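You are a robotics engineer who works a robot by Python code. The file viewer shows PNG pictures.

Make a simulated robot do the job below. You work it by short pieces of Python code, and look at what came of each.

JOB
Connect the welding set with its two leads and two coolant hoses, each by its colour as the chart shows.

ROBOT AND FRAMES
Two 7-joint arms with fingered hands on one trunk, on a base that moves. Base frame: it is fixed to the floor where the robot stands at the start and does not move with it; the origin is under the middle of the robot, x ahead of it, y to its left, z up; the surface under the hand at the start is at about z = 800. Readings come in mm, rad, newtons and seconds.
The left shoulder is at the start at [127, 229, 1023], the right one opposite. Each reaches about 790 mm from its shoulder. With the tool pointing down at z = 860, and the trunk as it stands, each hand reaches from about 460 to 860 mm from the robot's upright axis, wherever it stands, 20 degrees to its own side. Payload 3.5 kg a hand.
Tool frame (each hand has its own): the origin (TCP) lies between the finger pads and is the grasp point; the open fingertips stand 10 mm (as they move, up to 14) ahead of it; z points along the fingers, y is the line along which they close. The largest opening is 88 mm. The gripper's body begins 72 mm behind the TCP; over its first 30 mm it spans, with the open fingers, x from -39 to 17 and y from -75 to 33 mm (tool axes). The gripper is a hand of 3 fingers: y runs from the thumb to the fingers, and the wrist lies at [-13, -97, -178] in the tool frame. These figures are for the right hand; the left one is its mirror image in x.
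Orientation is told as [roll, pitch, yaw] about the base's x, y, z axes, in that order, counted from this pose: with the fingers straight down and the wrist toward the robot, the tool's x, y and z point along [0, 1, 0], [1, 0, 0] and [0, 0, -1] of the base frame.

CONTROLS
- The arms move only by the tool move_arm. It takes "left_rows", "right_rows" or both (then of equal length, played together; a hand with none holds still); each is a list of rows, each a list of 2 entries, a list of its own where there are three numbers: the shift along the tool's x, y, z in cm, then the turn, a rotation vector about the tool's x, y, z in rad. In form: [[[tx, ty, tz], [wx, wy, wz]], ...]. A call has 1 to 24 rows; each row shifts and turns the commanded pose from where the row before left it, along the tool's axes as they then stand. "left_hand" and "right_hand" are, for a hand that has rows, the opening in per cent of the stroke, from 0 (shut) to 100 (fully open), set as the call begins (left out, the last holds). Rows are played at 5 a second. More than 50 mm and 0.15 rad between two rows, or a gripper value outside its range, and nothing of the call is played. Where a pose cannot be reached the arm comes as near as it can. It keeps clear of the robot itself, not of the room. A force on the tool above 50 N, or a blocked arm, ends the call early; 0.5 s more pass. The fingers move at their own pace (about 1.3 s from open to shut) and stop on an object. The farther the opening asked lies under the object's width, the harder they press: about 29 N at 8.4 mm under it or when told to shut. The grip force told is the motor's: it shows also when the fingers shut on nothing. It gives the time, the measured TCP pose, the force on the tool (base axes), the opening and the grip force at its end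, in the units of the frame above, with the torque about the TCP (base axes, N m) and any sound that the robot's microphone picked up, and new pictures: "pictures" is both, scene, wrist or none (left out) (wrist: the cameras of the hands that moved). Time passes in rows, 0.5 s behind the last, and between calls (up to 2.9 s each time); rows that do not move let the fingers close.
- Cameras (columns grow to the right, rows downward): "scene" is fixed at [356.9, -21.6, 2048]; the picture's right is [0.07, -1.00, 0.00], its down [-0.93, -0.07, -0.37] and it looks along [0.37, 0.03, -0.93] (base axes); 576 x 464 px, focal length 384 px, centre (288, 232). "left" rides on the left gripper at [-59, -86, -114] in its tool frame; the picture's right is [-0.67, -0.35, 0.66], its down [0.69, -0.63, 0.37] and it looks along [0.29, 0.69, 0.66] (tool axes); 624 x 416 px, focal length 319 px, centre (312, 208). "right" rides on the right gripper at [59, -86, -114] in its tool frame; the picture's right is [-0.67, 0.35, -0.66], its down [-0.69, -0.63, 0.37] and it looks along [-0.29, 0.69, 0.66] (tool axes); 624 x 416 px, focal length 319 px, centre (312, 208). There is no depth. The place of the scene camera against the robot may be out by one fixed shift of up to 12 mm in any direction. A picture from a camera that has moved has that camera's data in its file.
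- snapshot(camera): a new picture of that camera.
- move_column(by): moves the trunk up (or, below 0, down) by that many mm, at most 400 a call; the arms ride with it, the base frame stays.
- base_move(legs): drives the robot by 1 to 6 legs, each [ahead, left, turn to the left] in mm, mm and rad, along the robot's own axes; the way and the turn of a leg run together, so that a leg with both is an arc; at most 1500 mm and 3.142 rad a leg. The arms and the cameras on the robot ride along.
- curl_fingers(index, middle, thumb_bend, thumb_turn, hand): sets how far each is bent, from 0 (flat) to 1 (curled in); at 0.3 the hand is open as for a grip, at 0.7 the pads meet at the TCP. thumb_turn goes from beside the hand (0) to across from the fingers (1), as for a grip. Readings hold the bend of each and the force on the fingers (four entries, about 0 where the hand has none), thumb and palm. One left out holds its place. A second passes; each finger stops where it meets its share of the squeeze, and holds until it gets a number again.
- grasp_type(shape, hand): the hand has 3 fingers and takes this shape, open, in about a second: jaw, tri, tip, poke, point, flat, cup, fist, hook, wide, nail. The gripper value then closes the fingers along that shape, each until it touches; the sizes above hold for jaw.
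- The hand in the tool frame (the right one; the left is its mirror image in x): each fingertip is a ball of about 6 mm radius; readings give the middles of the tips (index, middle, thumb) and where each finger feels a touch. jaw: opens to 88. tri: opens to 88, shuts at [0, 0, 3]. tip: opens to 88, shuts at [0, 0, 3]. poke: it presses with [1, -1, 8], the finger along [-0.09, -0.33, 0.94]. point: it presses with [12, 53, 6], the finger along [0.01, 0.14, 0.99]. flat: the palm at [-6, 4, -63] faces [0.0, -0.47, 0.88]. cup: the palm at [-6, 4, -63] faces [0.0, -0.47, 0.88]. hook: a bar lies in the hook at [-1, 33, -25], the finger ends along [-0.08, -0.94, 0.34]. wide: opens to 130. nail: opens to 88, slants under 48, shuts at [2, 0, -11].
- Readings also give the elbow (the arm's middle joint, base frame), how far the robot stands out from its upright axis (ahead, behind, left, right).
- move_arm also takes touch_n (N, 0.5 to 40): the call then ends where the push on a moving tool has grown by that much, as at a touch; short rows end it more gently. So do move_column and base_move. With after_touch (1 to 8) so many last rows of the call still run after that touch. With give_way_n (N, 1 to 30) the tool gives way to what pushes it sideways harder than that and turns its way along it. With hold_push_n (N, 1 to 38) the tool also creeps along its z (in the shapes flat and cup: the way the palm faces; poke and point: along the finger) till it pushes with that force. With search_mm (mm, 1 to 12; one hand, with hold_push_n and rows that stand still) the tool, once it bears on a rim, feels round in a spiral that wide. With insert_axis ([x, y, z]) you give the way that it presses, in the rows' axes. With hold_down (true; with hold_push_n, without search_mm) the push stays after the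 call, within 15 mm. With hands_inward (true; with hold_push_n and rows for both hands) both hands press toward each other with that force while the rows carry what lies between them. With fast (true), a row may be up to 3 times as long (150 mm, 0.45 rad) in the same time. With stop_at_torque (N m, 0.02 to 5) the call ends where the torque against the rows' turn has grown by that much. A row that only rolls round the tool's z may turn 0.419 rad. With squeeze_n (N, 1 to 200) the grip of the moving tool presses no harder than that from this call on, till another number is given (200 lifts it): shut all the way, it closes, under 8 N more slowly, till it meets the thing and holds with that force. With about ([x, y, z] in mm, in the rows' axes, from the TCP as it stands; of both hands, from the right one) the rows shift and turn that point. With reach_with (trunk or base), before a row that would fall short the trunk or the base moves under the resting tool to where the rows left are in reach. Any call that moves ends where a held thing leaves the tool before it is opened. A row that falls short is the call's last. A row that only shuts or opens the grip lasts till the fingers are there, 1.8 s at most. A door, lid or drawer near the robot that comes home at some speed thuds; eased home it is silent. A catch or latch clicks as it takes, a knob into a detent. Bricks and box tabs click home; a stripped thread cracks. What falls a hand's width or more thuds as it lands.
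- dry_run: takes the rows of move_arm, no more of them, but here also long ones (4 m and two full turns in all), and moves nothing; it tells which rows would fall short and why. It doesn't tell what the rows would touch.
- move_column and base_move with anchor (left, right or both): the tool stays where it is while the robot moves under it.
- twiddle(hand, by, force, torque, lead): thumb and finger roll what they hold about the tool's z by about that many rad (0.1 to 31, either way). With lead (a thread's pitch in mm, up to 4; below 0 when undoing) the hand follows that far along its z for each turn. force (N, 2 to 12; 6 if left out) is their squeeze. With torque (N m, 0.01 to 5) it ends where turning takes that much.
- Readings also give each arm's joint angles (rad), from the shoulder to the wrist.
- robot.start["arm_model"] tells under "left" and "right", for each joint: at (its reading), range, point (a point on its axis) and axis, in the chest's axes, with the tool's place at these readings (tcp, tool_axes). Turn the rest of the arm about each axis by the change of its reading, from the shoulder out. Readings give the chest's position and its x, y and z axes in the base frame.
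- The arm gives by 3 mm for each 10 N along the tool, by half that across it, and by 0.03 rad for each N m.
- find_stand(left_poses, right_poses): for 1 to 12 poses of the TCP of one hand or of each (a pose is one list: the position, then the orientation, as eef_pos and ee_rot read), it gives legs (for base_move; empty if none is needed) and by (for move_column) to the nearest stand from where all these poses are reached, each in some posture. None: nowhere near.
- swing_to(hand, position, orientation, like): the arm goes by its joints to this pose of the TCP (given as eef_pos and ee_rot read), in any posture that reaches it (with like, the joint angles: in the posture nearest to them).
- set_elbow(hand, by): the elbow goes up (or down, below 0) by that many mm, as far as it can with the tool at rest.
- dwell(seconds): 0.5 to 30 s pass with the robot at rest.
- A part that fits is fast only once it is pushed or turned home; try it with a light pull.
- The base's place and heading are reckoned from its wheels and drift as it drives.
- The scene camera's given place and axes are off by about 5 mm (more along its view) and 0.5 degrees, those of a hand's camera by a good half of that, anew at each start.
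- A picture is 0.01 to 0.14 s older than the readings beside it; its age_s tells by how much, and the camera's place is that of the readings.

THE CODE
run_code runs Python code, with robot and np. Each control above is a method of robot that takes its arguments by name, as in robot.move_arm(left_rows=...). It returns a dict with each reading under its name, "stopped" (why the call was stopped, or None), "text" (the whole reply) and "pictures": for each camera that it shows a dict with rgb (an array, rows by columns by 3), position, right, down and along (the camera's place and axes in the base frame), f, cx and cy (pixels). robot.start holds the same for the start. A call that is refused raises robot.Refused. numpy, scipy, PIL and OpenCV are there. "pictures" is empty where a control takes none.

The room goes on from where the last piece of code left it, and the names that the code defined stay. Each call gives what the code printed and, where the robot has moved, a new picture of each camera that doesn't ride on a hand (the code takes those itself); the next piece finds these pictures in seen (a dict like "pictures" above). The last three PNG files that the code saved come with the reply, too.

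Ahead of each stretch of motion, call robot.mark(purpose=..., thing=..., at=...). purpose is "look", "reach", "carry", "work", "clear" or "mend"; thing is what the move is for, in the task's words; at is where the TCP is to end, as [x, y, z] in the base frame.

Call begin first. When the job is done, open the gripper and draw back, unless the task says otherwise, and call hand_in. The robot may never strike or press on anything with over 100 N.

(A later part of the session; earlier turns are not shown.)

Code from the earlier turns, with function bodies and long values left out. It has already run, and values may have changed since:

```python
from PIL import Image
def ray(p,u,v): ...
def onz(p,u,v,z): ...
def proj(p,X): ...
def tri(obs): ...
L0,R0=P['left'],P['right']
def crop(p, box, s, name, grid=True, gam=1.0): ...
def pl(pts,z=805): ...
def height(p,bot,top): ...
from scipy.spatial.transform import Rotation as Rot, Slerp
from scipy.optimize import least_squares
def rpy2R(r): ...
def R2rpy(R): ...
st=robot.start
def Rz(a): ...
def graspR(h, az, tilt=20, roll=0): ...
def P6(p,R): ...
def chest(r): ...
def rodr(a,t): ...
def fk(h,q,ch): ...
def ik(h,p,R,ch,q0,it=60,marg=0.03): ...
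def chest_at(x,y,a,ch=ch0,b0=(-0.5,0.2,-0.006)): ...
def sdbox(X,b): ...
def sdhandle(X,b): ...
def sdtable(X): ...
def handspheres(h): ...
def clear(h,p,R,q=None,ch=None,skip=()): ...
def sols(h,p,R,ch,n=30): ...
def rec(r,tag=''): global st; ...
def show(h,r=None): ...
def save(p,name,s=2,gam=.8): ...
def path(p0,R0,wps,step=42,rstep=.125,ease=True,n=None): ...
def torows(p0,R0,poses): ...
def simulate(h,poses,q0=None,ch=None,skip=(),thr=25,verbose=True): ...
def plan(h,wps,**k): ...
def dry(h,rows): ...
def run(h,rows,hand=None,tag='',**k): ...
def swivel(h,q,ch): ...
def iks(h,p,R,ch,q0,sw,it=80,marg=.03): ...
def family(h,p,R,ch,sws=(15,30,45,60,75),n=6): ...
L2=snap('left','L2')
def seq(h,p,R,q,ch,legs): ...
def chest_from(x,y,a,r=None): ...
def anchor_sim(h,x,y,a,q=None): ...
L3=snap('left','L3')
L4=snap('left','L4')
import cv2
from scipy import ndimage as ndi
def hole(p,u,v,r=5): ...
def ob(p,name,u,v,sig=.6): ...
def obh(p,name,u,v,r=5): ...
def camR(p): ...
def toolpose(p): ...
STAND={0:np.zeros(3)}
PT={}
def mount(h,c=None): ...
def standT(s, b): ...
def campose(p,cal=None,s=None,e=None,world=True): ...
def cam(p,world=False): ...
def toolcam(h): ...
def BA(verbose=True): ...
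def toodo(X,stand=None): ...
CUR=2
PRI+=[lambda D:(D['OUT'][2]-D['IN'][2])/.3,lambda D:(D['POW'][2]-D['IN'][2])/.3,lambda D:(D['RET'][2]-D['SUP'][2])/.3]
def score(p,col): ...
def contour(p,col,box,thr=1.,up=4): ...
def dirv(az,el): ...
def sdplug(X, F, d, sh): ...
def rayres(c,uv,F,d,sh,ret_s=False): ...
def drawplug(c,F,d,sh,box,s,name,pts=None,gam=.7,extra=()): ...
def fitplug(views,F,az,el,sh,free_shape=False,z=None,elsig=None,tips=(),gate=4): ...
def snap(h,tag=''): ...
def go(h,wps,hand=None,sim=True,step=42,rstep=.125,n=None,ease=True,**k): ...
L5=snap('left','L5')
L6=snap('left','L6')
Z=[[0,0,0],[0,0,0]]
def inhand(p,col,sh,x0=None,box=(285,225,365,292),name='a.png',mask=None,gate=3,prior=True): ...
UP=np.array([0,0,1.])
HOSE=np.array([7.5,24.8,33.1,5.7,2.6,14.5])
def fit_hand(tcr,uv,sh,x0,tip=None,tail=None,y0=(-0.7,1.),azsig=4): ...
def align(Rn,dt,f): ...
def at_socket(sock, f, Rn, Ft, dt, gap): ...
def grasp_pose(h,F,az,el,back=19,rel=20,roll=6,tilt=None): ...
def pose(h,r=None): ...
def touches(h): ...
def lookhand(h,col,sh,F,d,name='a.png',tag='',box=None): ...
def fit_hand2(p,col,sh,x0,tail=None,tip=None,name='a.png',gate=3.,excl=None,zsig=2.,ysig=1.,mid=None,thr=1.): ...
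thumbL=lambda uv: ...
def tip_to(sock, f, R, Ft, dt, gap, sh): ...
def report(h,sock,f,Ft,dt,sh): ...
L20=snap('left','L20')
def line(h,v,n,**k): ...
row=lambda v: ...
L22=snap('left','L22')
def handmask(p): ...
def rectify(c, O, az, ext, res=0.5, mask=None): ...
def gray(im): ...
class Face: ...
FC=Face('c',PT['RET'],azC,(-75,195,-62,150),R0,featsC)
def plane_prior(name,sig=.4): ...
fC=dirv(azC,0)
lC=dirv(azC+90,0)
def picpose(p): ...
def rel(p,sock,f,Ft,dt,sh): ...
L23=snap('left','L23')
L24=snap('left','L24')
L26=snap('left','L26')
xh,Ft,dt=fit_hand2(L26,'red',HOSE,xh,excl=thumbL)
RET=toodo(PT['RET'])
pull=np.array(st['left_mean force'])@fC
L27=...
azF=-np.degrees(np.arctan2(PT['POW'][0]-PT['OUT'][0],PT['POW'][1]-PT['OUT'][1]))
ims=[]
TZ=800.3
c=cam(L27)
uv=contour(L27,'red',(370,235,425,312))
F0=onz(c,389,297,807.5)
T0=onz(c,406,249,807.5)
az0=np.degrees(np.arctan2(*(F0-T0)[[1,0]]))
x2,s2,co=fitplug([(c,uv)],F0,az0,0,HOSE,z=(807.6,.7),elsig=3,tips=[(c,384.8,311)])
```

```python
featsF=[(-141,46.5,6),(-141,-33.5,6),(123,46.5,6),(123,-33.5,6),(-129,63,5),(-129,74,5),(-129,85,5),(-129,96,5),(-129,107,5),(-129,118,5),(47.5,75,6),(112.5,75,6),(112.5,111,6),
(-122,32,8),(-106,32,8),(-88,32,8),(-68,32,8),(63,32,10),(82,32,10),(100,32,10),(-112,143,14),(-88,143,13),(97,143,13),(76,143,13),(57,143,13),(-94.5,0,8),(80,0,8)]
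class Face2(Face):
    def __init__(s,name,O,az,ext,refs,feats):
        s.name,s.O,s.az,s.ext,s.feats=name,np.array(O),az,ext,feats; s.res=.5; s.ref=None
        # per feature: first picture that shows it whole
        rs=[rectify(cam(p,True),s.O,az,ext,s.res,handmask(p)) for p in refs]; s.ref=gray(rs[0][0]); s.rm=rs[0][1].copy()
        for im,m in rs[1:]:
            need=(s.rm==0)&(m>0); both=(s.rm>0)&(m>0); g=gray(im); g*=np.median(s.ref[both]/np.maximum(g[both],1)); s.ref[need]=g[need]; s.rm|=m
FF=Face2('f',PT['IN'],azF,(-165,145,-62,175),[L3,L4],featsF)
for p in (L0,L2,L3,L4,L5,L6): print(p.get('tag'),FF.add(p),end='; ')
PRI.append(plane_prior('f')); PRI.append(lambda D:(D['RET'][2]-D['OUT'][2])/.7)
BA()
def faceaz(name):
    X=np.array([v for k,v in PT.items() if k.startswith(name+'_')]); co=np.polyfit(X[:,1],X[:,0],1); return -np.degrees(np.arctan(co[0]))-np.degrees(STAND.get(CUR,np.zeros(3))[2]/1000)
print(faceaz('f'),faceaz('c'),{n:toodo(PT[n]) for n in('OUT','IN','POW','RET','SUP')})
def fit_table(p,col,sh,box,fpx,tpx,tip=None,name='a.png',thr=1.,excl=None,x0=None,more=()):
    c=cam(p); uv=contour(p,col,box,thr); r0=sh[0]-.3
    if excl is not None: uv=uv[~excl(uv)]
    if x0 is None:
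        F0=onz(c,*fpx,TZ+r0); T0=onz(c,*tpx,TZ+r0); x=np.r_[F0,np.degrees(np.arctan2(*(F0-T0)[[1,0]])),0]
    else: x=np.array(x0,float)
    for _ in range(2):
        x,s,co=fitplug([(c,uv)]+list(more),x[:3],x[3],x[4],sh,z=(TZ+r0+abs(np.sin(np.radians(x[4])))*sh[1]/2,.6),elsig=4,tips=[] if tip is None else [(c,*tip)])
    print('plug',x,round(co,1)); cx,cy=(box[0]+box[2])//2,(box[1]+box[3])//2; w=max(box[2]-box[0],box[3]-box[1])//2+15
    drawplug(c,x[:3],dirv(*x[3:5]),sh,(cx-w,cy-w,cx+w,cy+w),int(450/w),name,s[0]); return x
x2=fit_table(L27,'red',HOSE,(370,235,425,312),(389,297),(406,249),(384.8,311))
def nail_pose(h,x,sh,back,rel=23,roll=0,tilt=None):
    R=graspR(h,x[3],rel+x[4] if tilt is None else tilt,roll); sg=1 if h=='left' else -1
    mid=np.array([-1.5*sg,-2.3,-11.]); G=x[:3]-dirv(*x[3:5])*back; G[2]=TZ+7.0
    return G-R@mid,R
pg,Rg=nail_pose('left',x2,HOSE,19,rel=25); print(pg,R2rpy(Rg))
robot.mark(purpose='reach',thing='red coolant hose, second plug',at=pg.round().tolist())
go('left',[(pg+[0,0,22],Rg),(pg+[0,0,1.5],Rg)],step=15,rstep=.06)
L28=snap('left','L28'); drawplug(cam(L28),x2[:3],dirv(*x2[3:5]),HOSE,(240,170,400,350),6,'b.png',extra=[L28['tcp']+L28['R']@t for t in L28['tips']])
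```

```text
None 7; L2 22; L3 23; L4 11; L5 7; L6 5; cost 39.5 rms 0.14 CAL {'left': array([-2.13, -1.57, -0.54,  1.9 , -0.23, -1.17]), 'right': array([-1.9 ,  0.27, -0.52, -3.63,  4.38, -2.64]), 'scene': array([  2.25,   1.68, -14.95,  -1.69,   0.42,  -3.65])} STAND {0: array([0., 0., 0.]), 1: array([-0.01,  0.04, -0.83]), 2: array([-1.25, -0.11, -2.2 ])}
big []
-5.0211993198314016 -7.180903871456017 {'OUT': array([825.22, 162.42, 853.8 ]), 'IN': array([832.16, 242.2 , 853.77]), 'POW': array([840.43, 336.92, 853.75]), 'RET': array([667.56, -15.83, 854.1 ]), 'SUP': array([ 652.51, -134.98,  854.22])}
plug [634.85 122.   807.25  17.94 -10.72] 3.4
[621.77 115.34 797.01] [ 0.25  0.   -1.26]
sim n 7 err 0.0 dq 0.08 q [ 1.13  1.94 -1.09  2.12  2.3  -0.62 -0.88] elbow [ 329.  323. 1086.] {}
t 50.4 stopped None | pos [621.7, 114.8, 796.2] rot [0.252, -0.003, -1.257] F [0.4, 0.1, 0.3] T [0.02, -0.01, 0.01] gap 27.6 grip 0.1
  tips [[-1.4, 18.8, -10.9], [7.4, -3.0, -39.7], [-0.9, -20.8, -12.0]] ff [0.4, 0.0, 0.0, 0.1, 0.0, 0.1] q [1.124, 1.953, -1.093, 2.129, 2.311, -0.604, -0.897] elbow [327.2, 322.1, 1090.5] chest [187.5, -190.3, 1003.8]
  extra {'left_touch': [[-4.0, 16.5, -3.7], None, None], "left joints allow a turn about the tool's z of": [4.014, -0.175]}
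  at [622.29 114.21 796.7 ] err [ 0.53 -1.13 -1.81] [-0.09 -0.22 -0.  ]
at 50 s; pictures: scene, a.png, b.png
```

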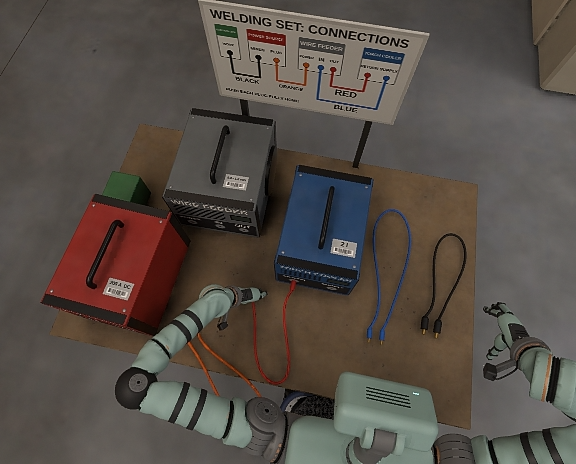

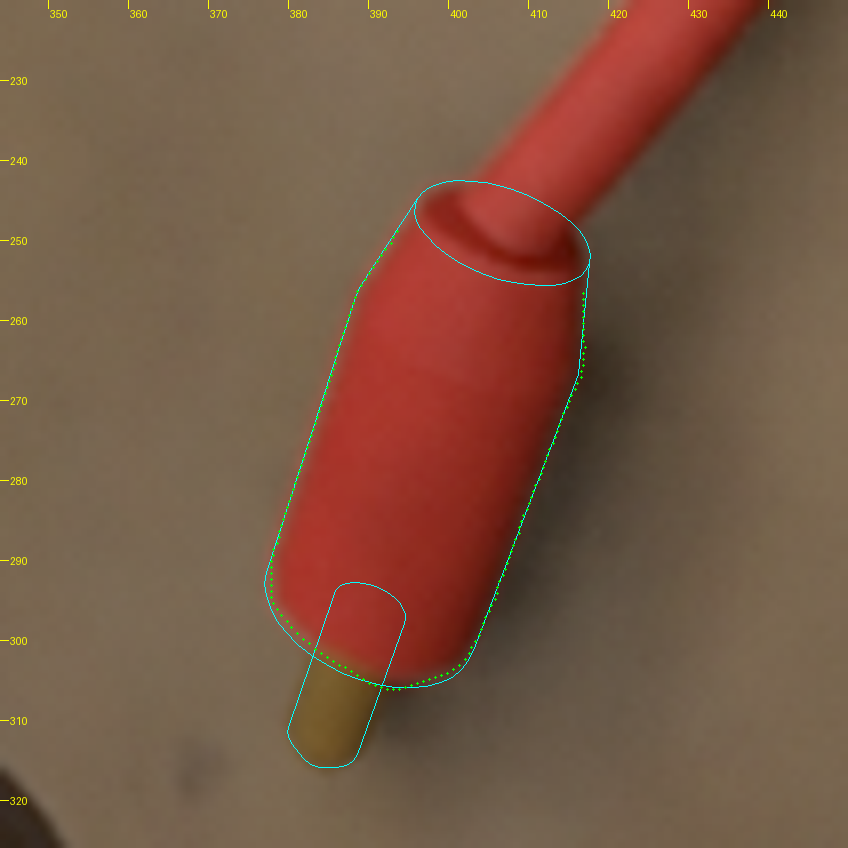

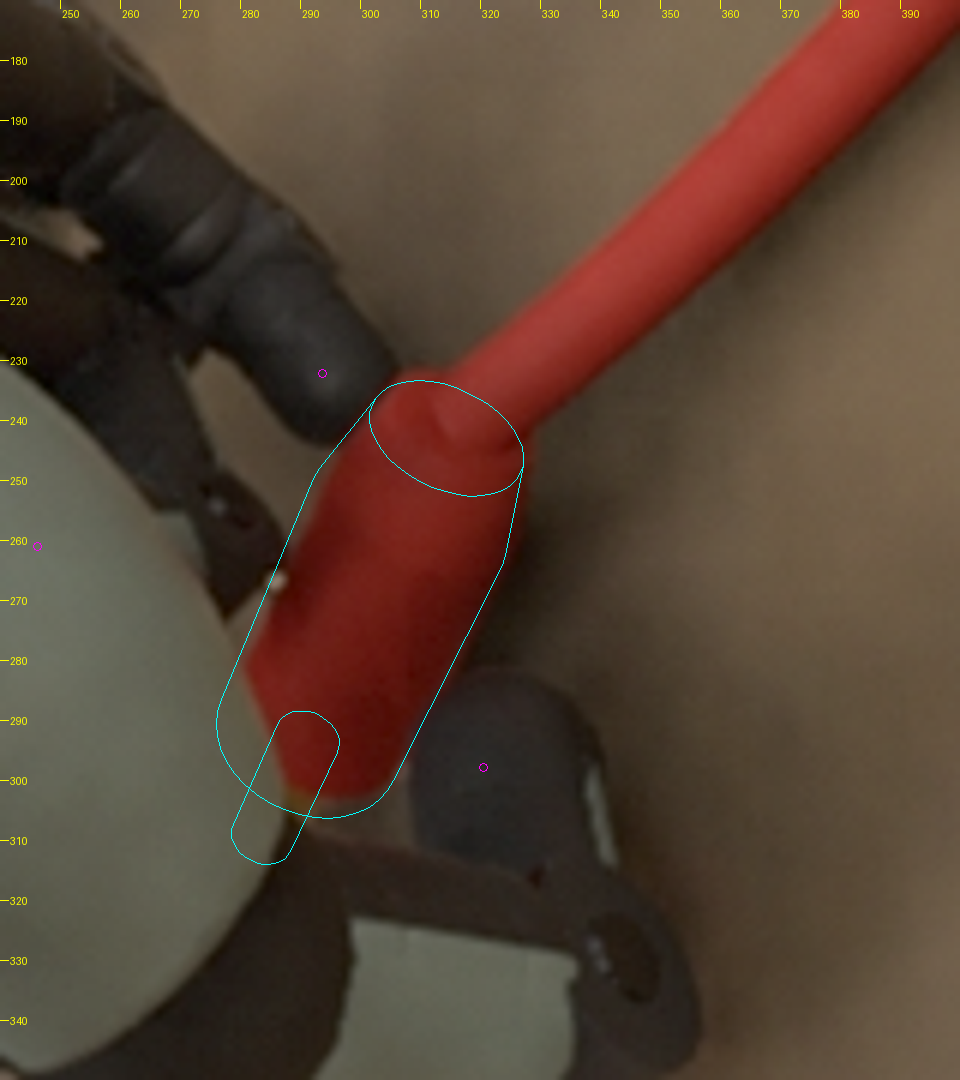

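```python
run('left',[Z]*7,hand=0,squeeze_n=12,hold_push_n=3); touches('left')
L29=snap('left','L29'); xh,Ft,dt=fit_hand2(L29,'red',HOSE,[12,3,12,0,-5],excl=thumbL,zsig=3)
azF=faceaz('f'); fF=dirv(azF,0); lF=dirv(azF+90,0); OUT=toodo(PT['OUT'])
Rn=graspR('left',azF,23); p,R=pose('left')
pp=tip_to(OUT,fF,Rn,Ft,dt,22,HOSE); print(pp)
wps=[(p+[1,0,16],R),([690,140,845],graspR('left',8,19)),(pp,Rn)]
poses,rows=plan('left',wps,step=20,rstep=.07); simulate('left',poses,thr=40); dry('left',rows)
```

```text
t 53.6 stopped None | pos [623.8, 114.0, 796.5] rot [0.253, -0.003, -1.257] F [-0.4, 0.5, 2.5] T [-0.03, 0.0, 0.0] gap 8.3 grip 12.0
  tips [[-3.7, 8.6, -11.3], [7.3, -2.1, -49.2], [-2.0, -12.8, -12.1]] ff [12.1, 0.0, 0.0, 0.1, 9.6, 0.0] q [1.124, 1.95, -1.091, 2.126, 2.309, -0.604, -0.897] elbow [324.4, 320.5, 1088.3] chest [187.3, -190.5, 1003.8]
  extra {'left_mean force': [0.38, -0.11, 3.36], 'left_touch': [[-3.5, 5.1, -11.5], None, [-2.0, -8.9, -13.5]], 'right_mean force': [-0.03, 0.04, -0.04], "left joints allow a turn about the tool's z of": [4.014, -0.175]}
  touch(plug frame) [[-7.2, -5.1, 9.6], None, [-6.5, 8.9, 12.0]] tips [[-7.3, -8.6, 9.4], [-10.0, 2.1, 48.7], [-6.0, 12.8, 10.7]]
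in hand F [10.35 -0.09  9.64] az,el [-9.3  -9.74] sd [1.16 0.9  0.7  2.38 1.86] cost 6.0 n 112 mid [-6.68  2.1  10.02] tip [24.45 -2.4   7.19]
[779.56 168.84 845.35]
sim n 11 err 0.0 dq 0.13 q [ 1.36  1.46 -0.98  1.18  2.71 -1.43 -1.36] elbow [ 443.  284. 1014.] {'wrist': (36, 'red'), 'fore': (38, 'red')}
dry: every row is in reach
left fingertips at the last pose, as now bent (base frame): [[772.0, 163.0, 853.0], [767.0, 173.0, 892.0], [774.0, 184.0, 854.0]]
at 54 s; pictures: scene, a.png
```

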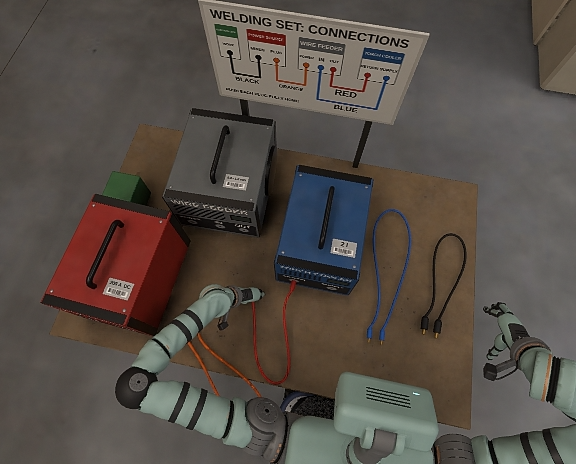

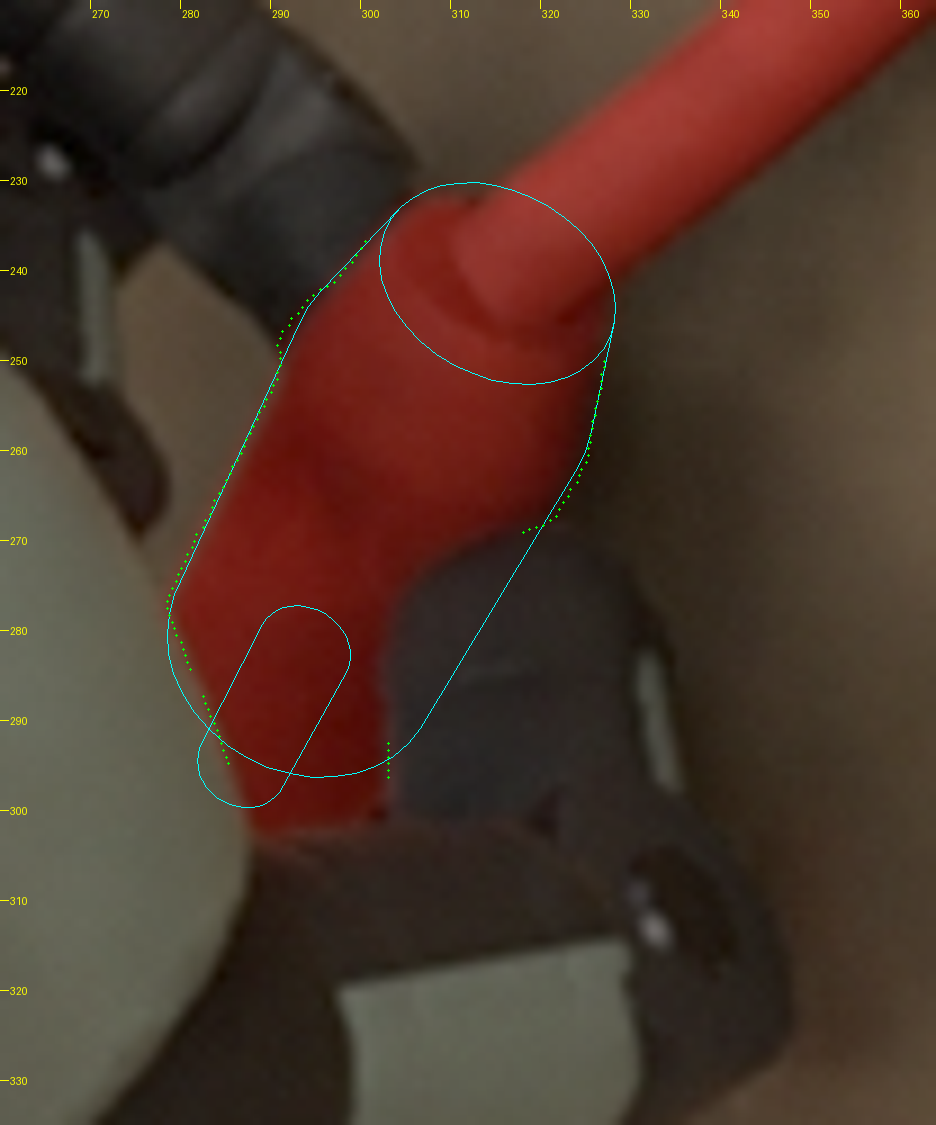

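```python
def nearpoly(uv,poly,d):
    P_=np.array(poly,np.float32); return np.array([cv2.pointPolygonTest(P_,(float(u),float(v)),True)>-d for u,v in uv])
def exL(uv): return nearpoly(uv,[(250,235),(265,256),(277,277),(284,292),(287.5,303),(304,302),(303,285),(306,276),(313,270.5),(322,269),(332,274),(345,300),(345,340),(250,340)],2.2)
xh,Ft,dt=fit_hand2(L29,'red',HOSE,[13,3,11,0,-5],excl=exL,zsig=3,tail=(316,240))
robot.mark(purpose='carry',thing='red coolant hose plug to the feeder OUT socket',at=[815,161,845])
pp=tip_to(OUT,fF,Rn,Ft,dt,18,HOSE); print(pp)
go('left',[(p+[1,0,16],R),([690,140,845],graspR('left',8,19)),(pp,Rn)],step=20,rstep=.07); touches('left')
L30=snap('left','L30'); xh,Ft,dt=fit_hand2(L30,'red',HOSE,xh,excl=exL); print(FF.add(L30)); BA(False); OUT=toodo(PT['OUT']); tip=rel(L30,OUT,fF,Ft,dt,HOSE); save(L30,'b.png')
```

```text
in hand F [10.96  0.66 10.35] az,el [-6.42 -7.13] sd [1.44 2.07 1.47 4.76 3.5 ] cost 2.7 n 78 mid [-6.68  2.1  10.02] tip [25.26 -0.95  8.55]
[782.68 167.12 843.94]
sim n 12 err 0.0 dq 0.12 q [ 1.37  1.44 -0.98  1.17  2.71 -1.44 -1.36] elbow [ 446.  282. 1013.] {}
t 56.5 stopped None | pos [782.2, 168.6, 843.0] rot [0.399, -0.002, -1.655] F [0.0, -1.0, 0.0] T [-0.04, -0.02, 0.02] gap 8.1 grip 12.2
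  tips [[-3.5, 8.2, -11.1], [7.3, -2.1, -49.2], [-2.0, -12.8, -12.1]] ff [8.9, 0.0, 0.1, 0.1, 9.0, 0.0] q [1.342, 1.454, -0.941, 1.183, 2.695, -1.447, -1.347] elbow [441.5, 282.8, 1015.5] chest [188.1, -190.3, 1003.8]
  extra {'left_touch': [[-4.0, 4.7, -12.4], None, [-1.7, -8.8, -12.7]], "left joints allow a turn about the tool's z of": [2.967, -1.047]}
  at [782.57 168.68 843.01] err [-0.11  1.56 -0.93] [-0.12  0.17  0.12]
  touch(plug frame) [[-8.0, -4.7, 10.3], None, [-5.9, 8.8, 11.4]] tips [[-7.1, -8.2, 9.2], [-10.0, 2.1, 48.7], [-6.0, 12.8, 10.7]]
in hand F [12.9   3.49 14.67] az,el [3.71 5.84] sd [0.88 2.93 2.62 8.48 7.6 ] cost 3.5 n 84 mid [-6.55  2.3   9.96] tip [27.3   4.42 16.14]
0
   L30 tip rel socket (in,left,up) [-16.2    7.09   6.68] front [-30.51   6.14   4.5 ] yaw,pitch [3.8  8.64]
at 56 s; pictures: scene, a.png, b.png
```

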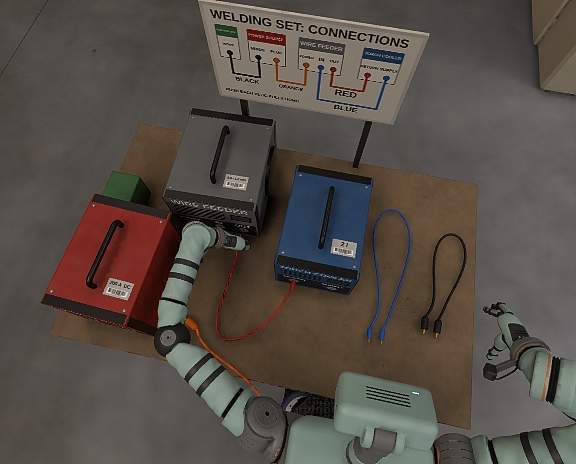

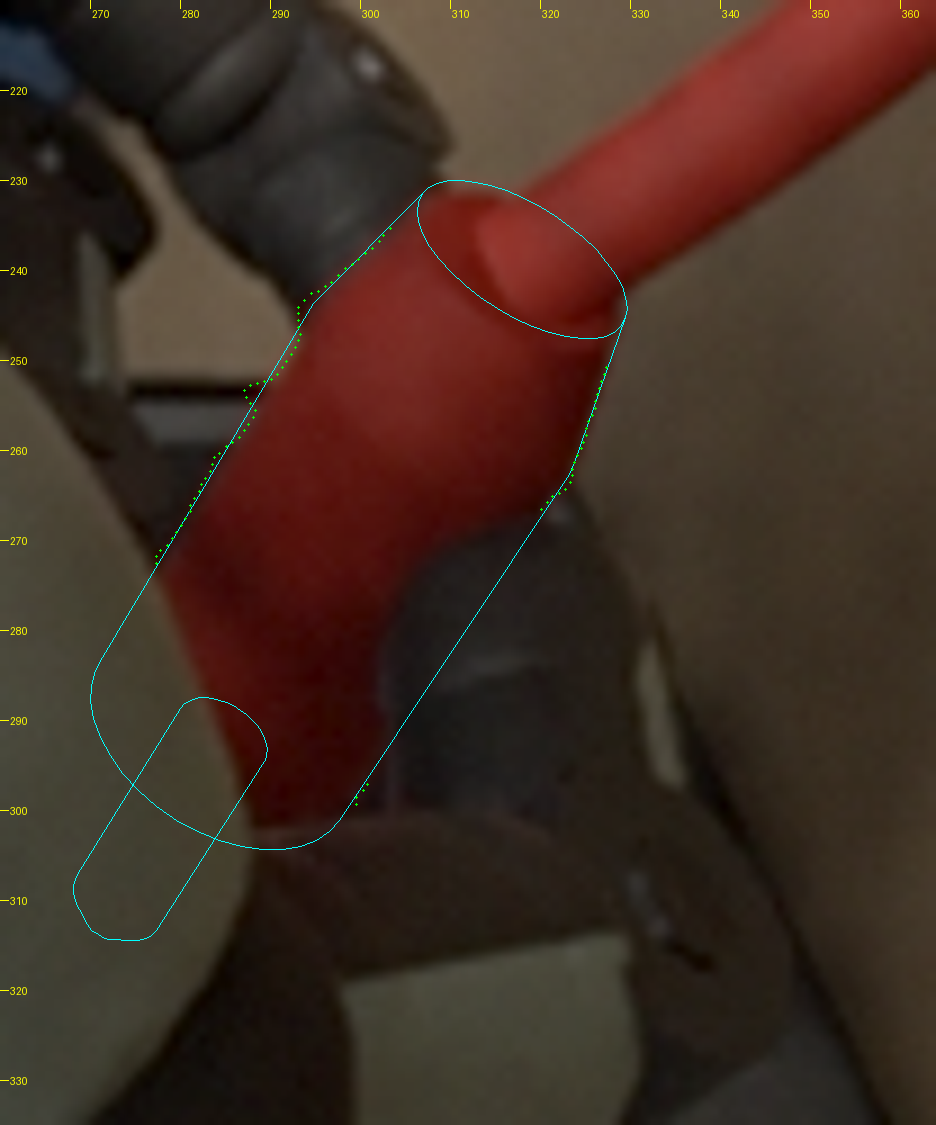

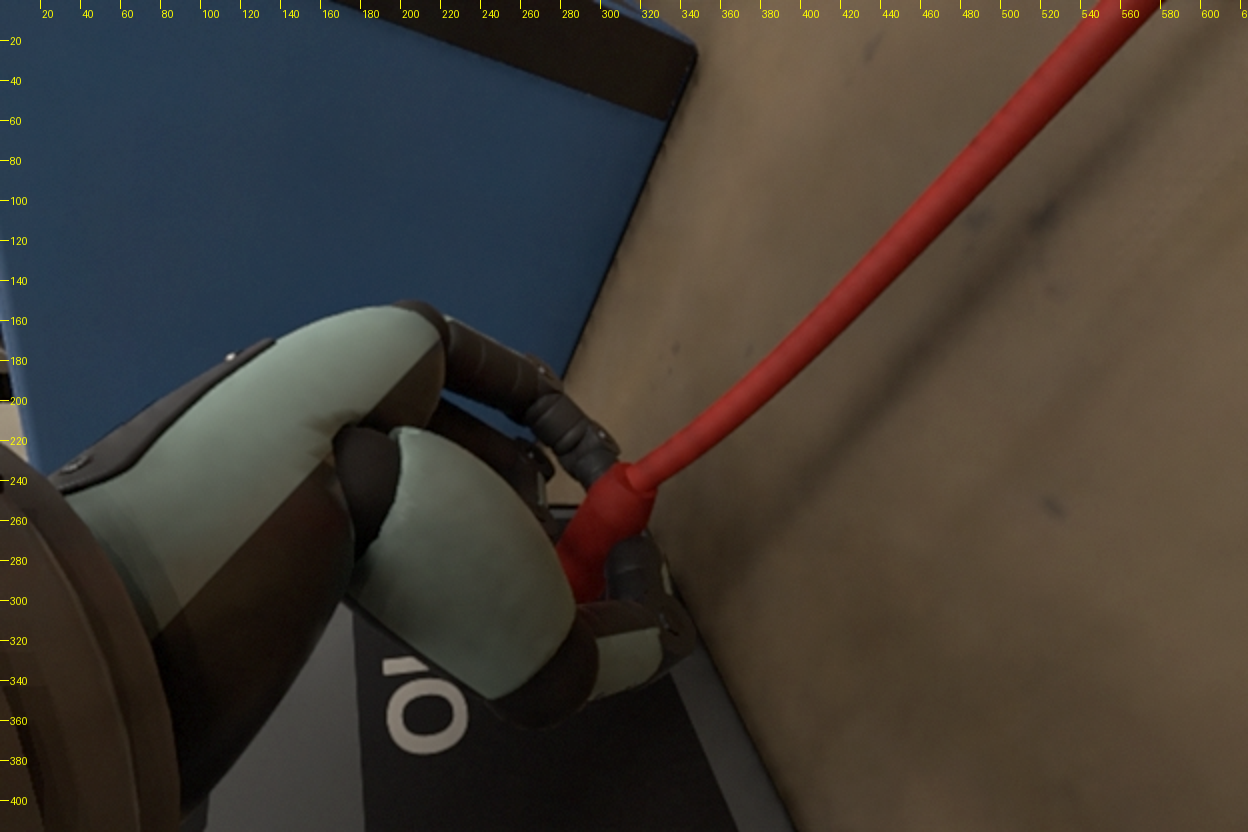

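```python
def edgefit(p,sh,x0,excl,ring=True,free_shape=False,prior=None,name=None,c=None,iters=4,ringsign=None,search=(3.5,2.5,2,1.5),extra=None):
    # model-based edge fit; in the plug frame of the hand unless a camera is given
    if c is None:
        Rg0=graspR(p['h'],0,20); tc=toolcam(p['h']); c=dict(tc,rgb=p['rgb'],position=Rg0@tc['position'],right=Rg0@tc['right'],down=Rg0@tc['down'],along=Rg0@tc['along'])
    img=ndi.gaussian_filter(p['rgb'].astype(float)**.7,(.5,.5,0))
    def pj(X):
        q=X-c['position']; z=q@c['along']; return np.stack([c['cx']+c['f']*(q@c['right'])/z,c['cy']+c['f']*(q@c['down'])/z],-1)
    def model(x,s_):
        F=x[:3]; d=dirv(x[3],x[4]); r,Lc,L,rt=s_[:4]; w=c['position']-F; wa=w@d; a=w-wa*d; D=np.linalg.norm(a); a/=D; b=np.cross(d,a)
        pt=lambda s,rr,t:F-np.outer(s,d)+(rr*np.cos(t))[:,None]*a+(rr*np.sin(t))[:,None]*b
        out=[];k=(r-rt)/(L-Lc); t0=np.arccos(r/D); t1=np.arccos(np.clip((r+k*(Lc+wa))/D,-1,1))
        for sg in(1,-1):
            s=np.linspace(1.5,Lc-1,14); out.append((pt(s,r+0*s,sg*t0+0*s),pt(s+.1,r+0*s,sg*t0+0*s),0))
            s=np.linspace(Lc+1,L-1,6); out.append((pt(s,r-k*(s-Lc),sg*t1+0*s),pt(s+.1,r-k*(s+.1-Lc),sg*t1+0*s),0))
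        if wa<0:
            t=np.linspace(-t0+.35,t0-.35,13); out.append((pt(0*t,r+0*t,t),pt(0*t,r+0*t,t+.01),0))
        if ring:
            t=np.linspace(-1.35,1.35,13); out.append((pt(L+0*t,rt+0*t,t),pt(L+0*t,rt+0*t,t+.01),1))
        U=np.vstack([pj(o[0]) for o in out]); T=np.vstack([pj(o[1]) for o in out])-U; T/=np.linalg.norm(T,axis=1)[:,None]
        return U,np.stack([-T[:,1],T[:,0]],1),np.concatenate([[o[2]]*len(o[0]) for o in out])
    x=np.r_[x0[:5],sh[:4]] if free_shape else np.array(x0[:5],float)
    for sr in search:
        U,N,K=model(x,x[5:9] if free_shape else sh); ts=np.arange(-sr,sr+.01,.25); Q=U[:,None]+ts[None,:,None]*N[:,None]
        smp=lambda Q:np.stack([ndi.map_coordinates(img[...,k],[Q[...,1]-.5,Q[...,0]-.5],order=2) for k in range(3)],-1)
        g=np.linalg.norm(smp(Q+.6*N[:,None])-smp(Q-.6*N[:,None]),axis=-1); i=g.argmax(1); n=np.arange(len(U))
        ok=(i>0)&(i<len(ts)-1)&(g.max(1)>.7)&~excl(U); i=np.clip(i,1,len(ts)-2)
        off=ts[i]+.125*(g[n,i-1]-g[n,i+1])/np.minimum(g[n,i-1]-2*g[n,i]+g[n,i+1],-1e-6); E=U+np.clip(off,-sr,sr)[:,None]*N
        def f(x):
            U,_,_=model(x,x[5:9] if free_shape else sh); r=[(((U-E)*N).sum(1)/np.where(K==1,.9,.7))[ok]]
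            if prior is not None: r.append(prior(x))
            if free_shape: r.append((x[5:9]-sh[:4])/1.5)
            return np.concatenate(r)
        r=least_squares(f,x,loss='soft_l1',jac='3-point'); x=r.x
    sd=np.sqrt(np.diag(np.linalg.inv(r.jac.T@r.jac+1e-9*np.eye(len(x))))); s_=np.r_[x[5:9],sh[4:]] if free_shape else sh
    print(p.get('tag'),'x',x,'sd',sd[:5],'cost',round(r.cost,1),'n',ok.sum(),'tip',x[:3]+dirv(x[3],x[4])*sh[5])
    if name:
        m=pj(x[:3]-dirv(x[3],x[4])*sh[2]*.4).astype(int); w=int(52*sh[2]/33); drawplug(c,x[:3],dirv(x[3],x[4]),s_,(m[0]-w,m[1]-w,m[0]+w,m[1]+w),int(480/w),name,E[ok],gam=.55)
    return x
def pinch_prior(p,azs=3.,zs=2.,dz=0.,az0=None):
    Rg0=graspR(p['h'],0,20); tp=p['tips']@Rg0.T; mid=(tp[0]+tp[2])/2; v=tp[2]-tp[0]; a0=-np.degrees(np.arctan(v[0]/v[1]))*.5 if az0 is None else az0
    def g(x):
        d=dirv(x[3],x[4]); c=x[:3]+d*((mid-x[:3])@d); return np.array([(c[1]-mid[1])/.8,(c[2]-mid[2]-dz)/zs,(x[3]-a0)/azs,x[4]/25])
    return g
# shape from the seated plug, whose pose is known
t,R=picpose(L26); Rg0=graspR('left',0,20); Fk=Rg0@R.T@(toodo(PT['RET'])-t); dk=Rg0@R.T@fC; xk=np.r_[Fk,np.degrees([np.arctan2(dk[1],dk[0]),np.arcsin(dk[2])])]; print('known',xk)
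xs=edgefit(L26,np.array([7.2,24.5,32.5,5.3,2.6,14.5]),xk,exL,free_shape=True,prior=lambda x:(x[:5]-xk)/[.7,.7,.7,.7,.7],name='b.png')
HE=np.r_[xs[5:9],2.6,14.5]
for p in (L20,L22,L23,L24,L26): edgefit(p,HE,[10,3.4,9.8,-2,2 if p is not L26 else -2],exL,prior=pinch_prior(p,azs=20))
xh=edgefit(L30,HE,[12,2,13,-1,1],exL,prior=pinch_prior(L30,azs=20))
xh=edgefit(L30,HE,[12,2,13,-1,1],exL,prior=pinch_prior(L30,azs=3),name='a.png')
Ft,dt=Rg0.T@xh[:3],Rg0.T@dirv(*xh[3:]); rel(L30,OUT,fF,Ft,dt,HE)
crop(seen['scene'],(205,215,265,265),16,'c.png',gam=.6)
```

```text
known [ 8.58  3.37  9.17 -0.39 -2.03]
L26 x [ 8.43  3.2   9.07 -0.13 -2.34  7.58 24.17 31.79  5.41] sd [0.5  0.41 0.39 0.64 0.58] cost 4.8 n 46 tip [22.92  3.17  8.48]
L20 x [10.8   4.16  9.54  2.47  4.68] sd [0.66 0.55 0.44 0.81 0.86] cost 5.0 n 42 tip [25.23  4.78 10.72]
L22 x [ 9.36  3.37 10.75  0.91  7.73] sd [0.56 0.44 0.36 0.69 0.79] cost 3.2 n 45 tip [23.73  3.59 12.7 ]
L23 x [10.18  3.18 10.43 -0.93  7.67] sd [0.65 0.53 0.42 0.75 0.86] cost 3.9 n 41 tip [24.54  2.95 12.36]
L24 x [10.35  4.45  8.66  2.06 -0.7 ] sd [0.63 0.55 0.43 0.83 0.75] cost 7.0 n 42 tip [24.84  4.97  8.49]
L26 x [ 6.77  0.92  7.19 -8.83 -9.85] sd [0.67 0.65 0.5  1.1  0.9 ] cost 5.0 n 37 tip [20.89 -1.27  4.71]
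L30 x [12.26  1.86 13.    0.6   2.93] sd [0.71 1.47 1.14 2.14 1.68] cost 5.9 n 36 tip [26.74  2.01 13.74]
L30 x [12.12  1.71 12.78  0.11  2.33] sd [0.72 1.32 1.04 1.83 1.49] cost 5.4 n 34 tip [26.61  1.74 13.37]
   L30 tip rel socket (in,left,up) [-16.75   4.4    3.89] front [-31.19   4.36   2.58] yaw,pitch [0.16 5.15]
at 56 s; pictures: b.png, a.png, c.png
```

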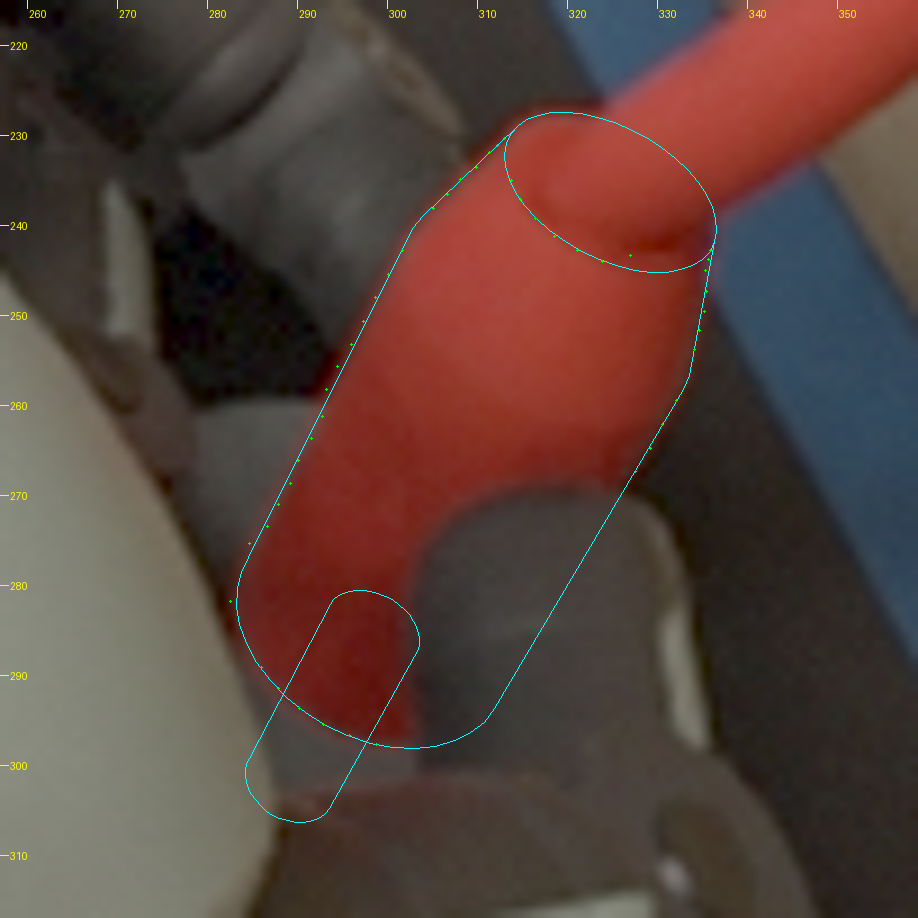

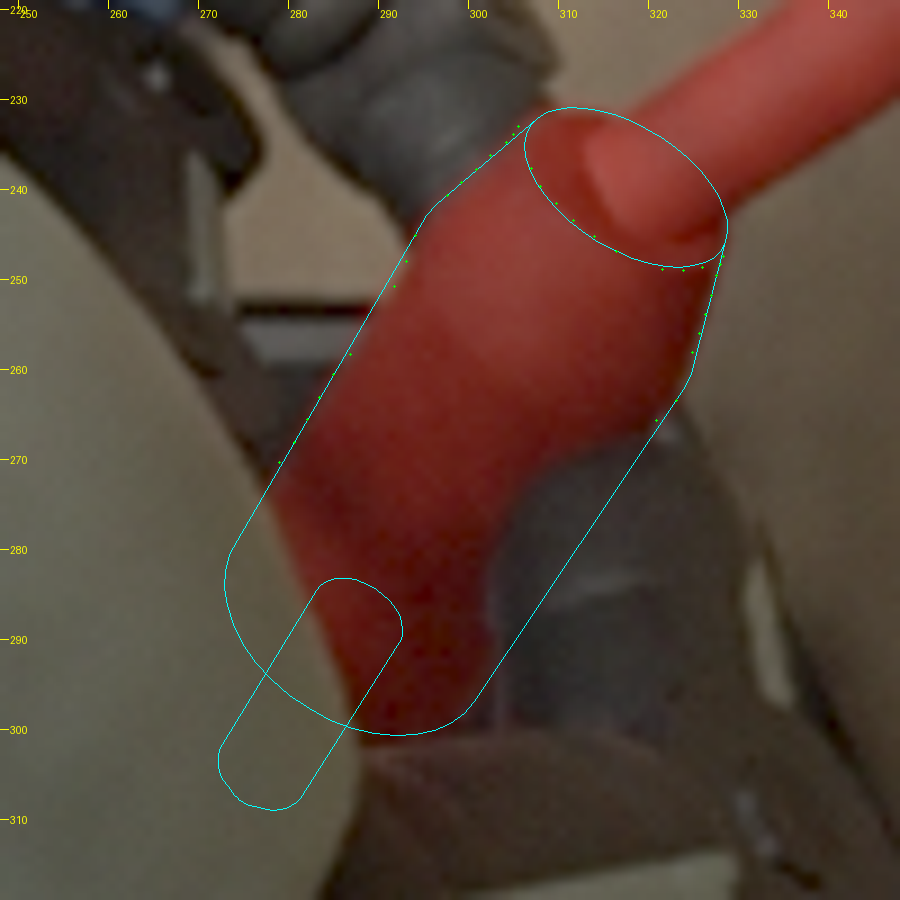

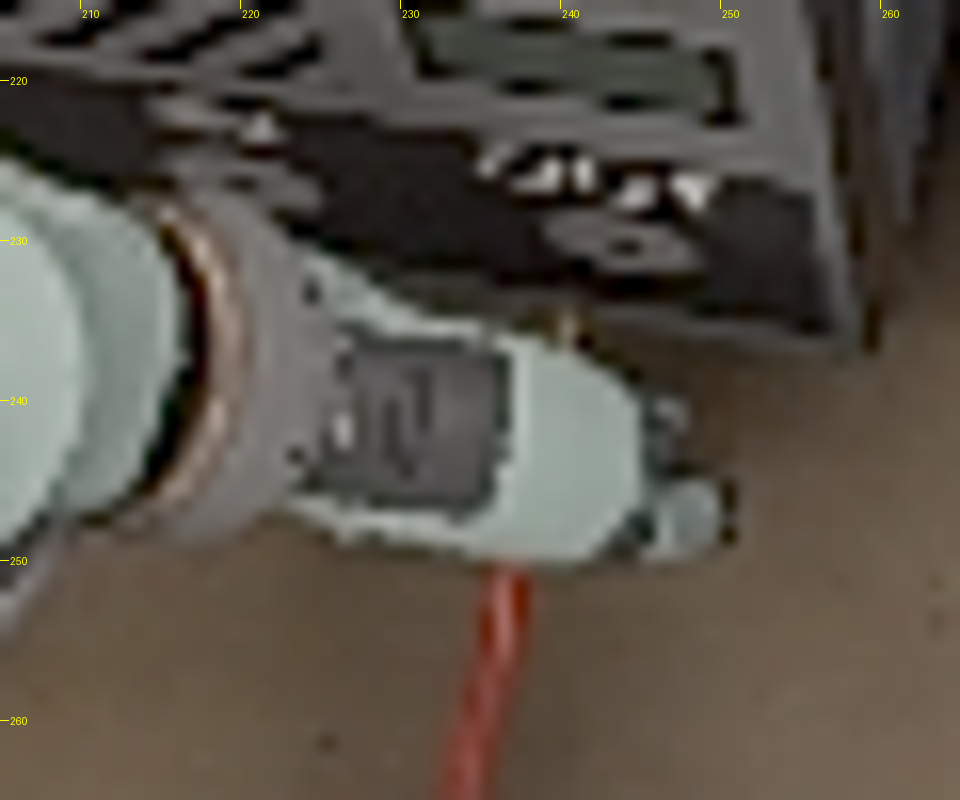

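```python
def toworld(X,stand=None):
    Rr,tt=standT(STAND.get(CUR if stand is None else stand,np.zeros(3)),st['robot x, y, heading']); return Rr@np.array(X)+tt
def scene_avg(n=6):
    ps=[robot.snapshot(camera='scene')['pictures']['scene'] for _ in range(n)]
    p=dict(ps[0],h='scene',stand=0); p['rgb']=np.mean([q['rgb'] for q in ps],0).round().astype(np.uint8); return p
Sa=scene_avg(); cs=cam(Sa,True); t,R=picpose(L30)
print('OUT',proj(cs,PT['OUT']),'IN',proj(cs,PT['IN']))
for s in (14.5,11,8): print(s,proj(cs,toworld(t+R@(Ft+dt*s))))
a=Sa['rgb'].astype(int); print(np.arange(237,245)); print(a[232:238,237:245,0]); print((a[232:238,237:245,0]-a[232:238,237:245,2]))
print(np.arange(238,250)); print(a[227:233,238:250].mean(2).round())
```

```text
OUT [243.78 229.84] IN [220.2  226.14]
14.5 [241.28 233.84]
11 [241.07 234.85]
8 [240.89 235.71]
[237 238 239 240 241 242 243 244]
[[  2   3   2   3   2   2   2   0]
 [ 23  23  21  20  12   5   2   2]
 [ 23  17  22  41  18  24  28  27]
 [ 14  16  23  76  24  20  18  18]
 [114  95  39  61   3  17  17  16]
 [128 109 106 106  54   9   8  15]]
[[ 2  3  2  3  2  2  2  0]
 [ 5  5  6  6  5  4  2  2]
 [ 8  9 12 15 12  6  4  3]
 [ 6 10 17 22 18 11  8  7]
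 [ 1  5 12 18  3 11 10  9]
 [-1 -1  2  6  6  7  7  9]]
[238 239 240 241 242 243 244 245 246 247 248 249]
[[  1.   2.   0.   2.   4.  45. 121.  72.   1.  28. 144.  19.]
 [  6.  18.  34.  44.  37.  25.  14.   1.   0.   1.  21.  17.]
 [  4.  36.  40.  39.  40.  48.  51.  53.  40.   9.   3.   8.]
 [  4.   8.  27.  42.  43.  12.   6.  42.  42.  48.  16.   6.]
 [  4.   3.   1.   0.  20.  40.  44.  42.  44.  42.  23.   8.]
 [  1.   1.   1.   1.   1.   1.   0.   0.   2.   2.   2.   5.]]
at 56 s; pictures: none, as the robot has not moved
```

```python
handmask0=handmask
def handmask(p):
    if p['tips'][2][2]<-6 and p['tips'][2][1]>-19 and p['h']=='left':
        m=np.ones((416,624),np.uint8)
        cv2.fillPoly(m,[np.array([(0,218),(30,241),(115,173),(138,166),(160,154),(200,147),(222,154),(288,186),(312,220),(345,225),(440,120),(470,150),(345,255),(340,280),(353,320),(346,335),(300,355),(285,366),(262,370),(244,356),(174,304),(160,322),(94,405),(92,416),(0,416)],np.int32)],0); return m
    return handmask0(p)
FF.feats+= [(58,32,5),(63,40,5),(63,24,5),(68,32,5)]
for p in (L2,L3,L4,L5,L6,L30): print(p.get('tag'),FF.add(p),end='; ')
BA(False); OUT=toodo(PT['OUT'])
xh=np.array([12.7,3.0,14.1,2.6,4.6]); Ft,dt=Rg0.T@xh[:3],Rg0.T@dirv(*xh[3:]); tip=rel(L30,OUT,fF,Ft,dt,HE); print(L30['e'])
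def shift_to(h,p,tip,f,target,Ft,dt,sh,dyaw=0,dpitch=0):
    # move so that the pin's tip (now at 'tip' relative to the socket) gets to 'target'; turn about the tip
    B=np.array([f,np.cross(UP,f),UP]); t,R=picpose(p); v=Ft+dt*sh[5]
    R2=Rot.from_rotvec(np.radians(UP*dyaw-B[1]*dpitch)).as_matrix()@R
    return t+R@v+B.T@(np.array(target)-tip)-R2@v,R2
def gofrom(h,p,wps,hand=None,step=42,rstep=.125,n=None,ease=True,post=(),**k):
    t,R=picpose(p); rows=torows(t,R,path(t,R,wps,step=step,rstep=rstep,n=n,ease=ease))+list(post); r=run(h,rows,hand,**k); touches(h); return r
gofrom('left',L30,[shift_to('left',L30,tip,fF,[-6,0,0],Ft,dt,HE,-1.5,-2)],step=6)
L31=snap('left','L31'); print(FF.add(L31)); BA(False); OUT=toodo(PT['OUT'])
rel(L31,OUT,fF,Ft,dt,HE); print(L31['e'])
for x0 in ([12,2,13,-1,1],xh,[13,4,15,6,8]):
    x=edgefit(L31,HE,x0,exL,prior=pinch_prior(L31,azs=5),name='a.png'); rel(L31,OUT,fF,Rg0.T@x[:3],Rg0.T@dirv(*x[3:]),HE)
Sa=scene_avg(); cs=cam(Sa,True); t,R=picpose(L31)
for s in (14.5,11,8): print(s,proj(cs,toworld(t+R@(Ft+dt*s))))
a=Sa['rgb'].astype(int); print(np.arange(239,249)); print(a[228:237,239:249,0]); print((a[228:237,239:249,0]-a[228:237,239:249,2]))
crop(Sa,(225,215,265,255),20,'c.png',gam=.6)
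```

```text
L2 26; L3 27; L4 11; L5 7; L6 7; L30 2;    L30 tip rel socket (in,left,up) [-16.14   6.5    5.6 ] front [-30.5    5.83   3.73] yaw,pitch [2.68 7.41]
[ 0.06  0.13 -0.1  -0.04  0.04  0.03]
t 57.5 stopped None | pos [791.8, 162.0, 838.9] rot [0.367, -0.001, -1.68] F [-0.1, 0.6, 0.4] T [0.0, -0.01, 0.01] gap 8.1 grip 11.7
  tips [[-3.5, 8.2, -11.1], [7.3, -2.1, -49.2], [-2.9, -13.2, -11.9]] ff [9.1, 0.0, 0.0, 0.1, 9.0, 0.0] q [1.374, 1.381, -0.915, 1.096, 2.679, -1.545, -1.306] elbow [457.6, 271.6, 999.6] chest [187.8, -190.5, 1001.8]
  extra {'left_touch': [[-3.5, 5.2, -11.8], None, [-2.9, -9.4, -12.7]], "left joints allow a turn about the tool's z of": [2.967, -1.047]}
  touch(plug frame) [[-7.3, -5.2, 9.9], None, [-7.1, 9.4, 10.9]] tips [[-7.1, -8.2, 9.2], [-10.0, 2.1, 48.7], [-6.8, 13.2, 10.2]]
2
   L31 tip rel socket (in,left,up) [-5.86  0.29 -0.32] front [-20.29  -0.07  -1.76] yaw,pitch [1.42 5.72]
[ 0.02 -0.04  0.16  0.04 -0.03 -0.01]
L31 x [11.47  2.5  13.03  2.12  2.94] sd [0.67 0.71 0.62 1.07 1.12] cost 4.0 n 37 tip [25.95  3.03 13.78]
   L31 tip rel socket (in,left,up) [-7.04 -0.31 -1.83] front [-21.5   -0.55  -2.85] yaw,pitch [0.95 4.05]
L31 x [11.44  2.57 13.13  2.12  3.06] sd [0.67 0.7  0.61 1.07 1.13] cost 4.9 n 38 tip [25.91  3.1  13.91]
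   L31 tip rel socket (in,left,up) [-7.08 -0.24 -1.7 ] front [-21.54  -0.48  -2.76] yaw,pitch [0.94 4.17]
L31 x [11.41  2.63 13.18  2.17  3.08] sd [0.66 0.69 0.61 1.07 1.13] cost 5.0 n 38 tip [25.88  3.18 13.96]
   L31 tip rel socket (in,left,up) [-7.11 -0.16 -1.65] front [-21.57  -0.41  -2.71] yaw,pitch [1.  4.2]
14.5 [243.34 231.48]
11 [243.15 232.49]
8 [243.   233.35]
[239 240 241 242 243 244 245 246 247 248]
[[ 16  31  40  35  24  14   0   0   0  18]
 [ 29  36  36  35  42  46  48  33   6   3]
 [  5  28  40  39  13   7  38  40  47  14]
 [  0   0   0  20  39  38  37  38  37  18]
 [ 32   0   0   0  18   0   0   2   2   3]
 [106  93  81  26  44   0   0   2   3   4]
 [ 45 114  99  91  79  25   5  12  12   5]
 [ 50 118 102  92  95  94  48   4  14  21]
 [ 52 122 104  96  92 103 105  75   2  10]]
[[ 2  3  3  4  4  4  0  0  0  5]
 [ 3  3  4  4  4  5  3  3  3  3]
 [ 1  3  3  4  4  4  4  4  3  2]
 [ 0  0  0  4  5  5  4  4  3  2]
 [-1  0  0  0  8  0  0  2  2  2]
 [-1 -1  0  4  7  0  0  2  2  2]
 [-1 -3 -2  0  2  2  1  1  2  2]
 [ 0 -3 -4 -4 -3 -2 -2 -1  2  3]
 [-1 -4 -5 -6 -6 -4 -4 -2  0  4]]
at 58 s; pictures: scene, a.png, c.png
```

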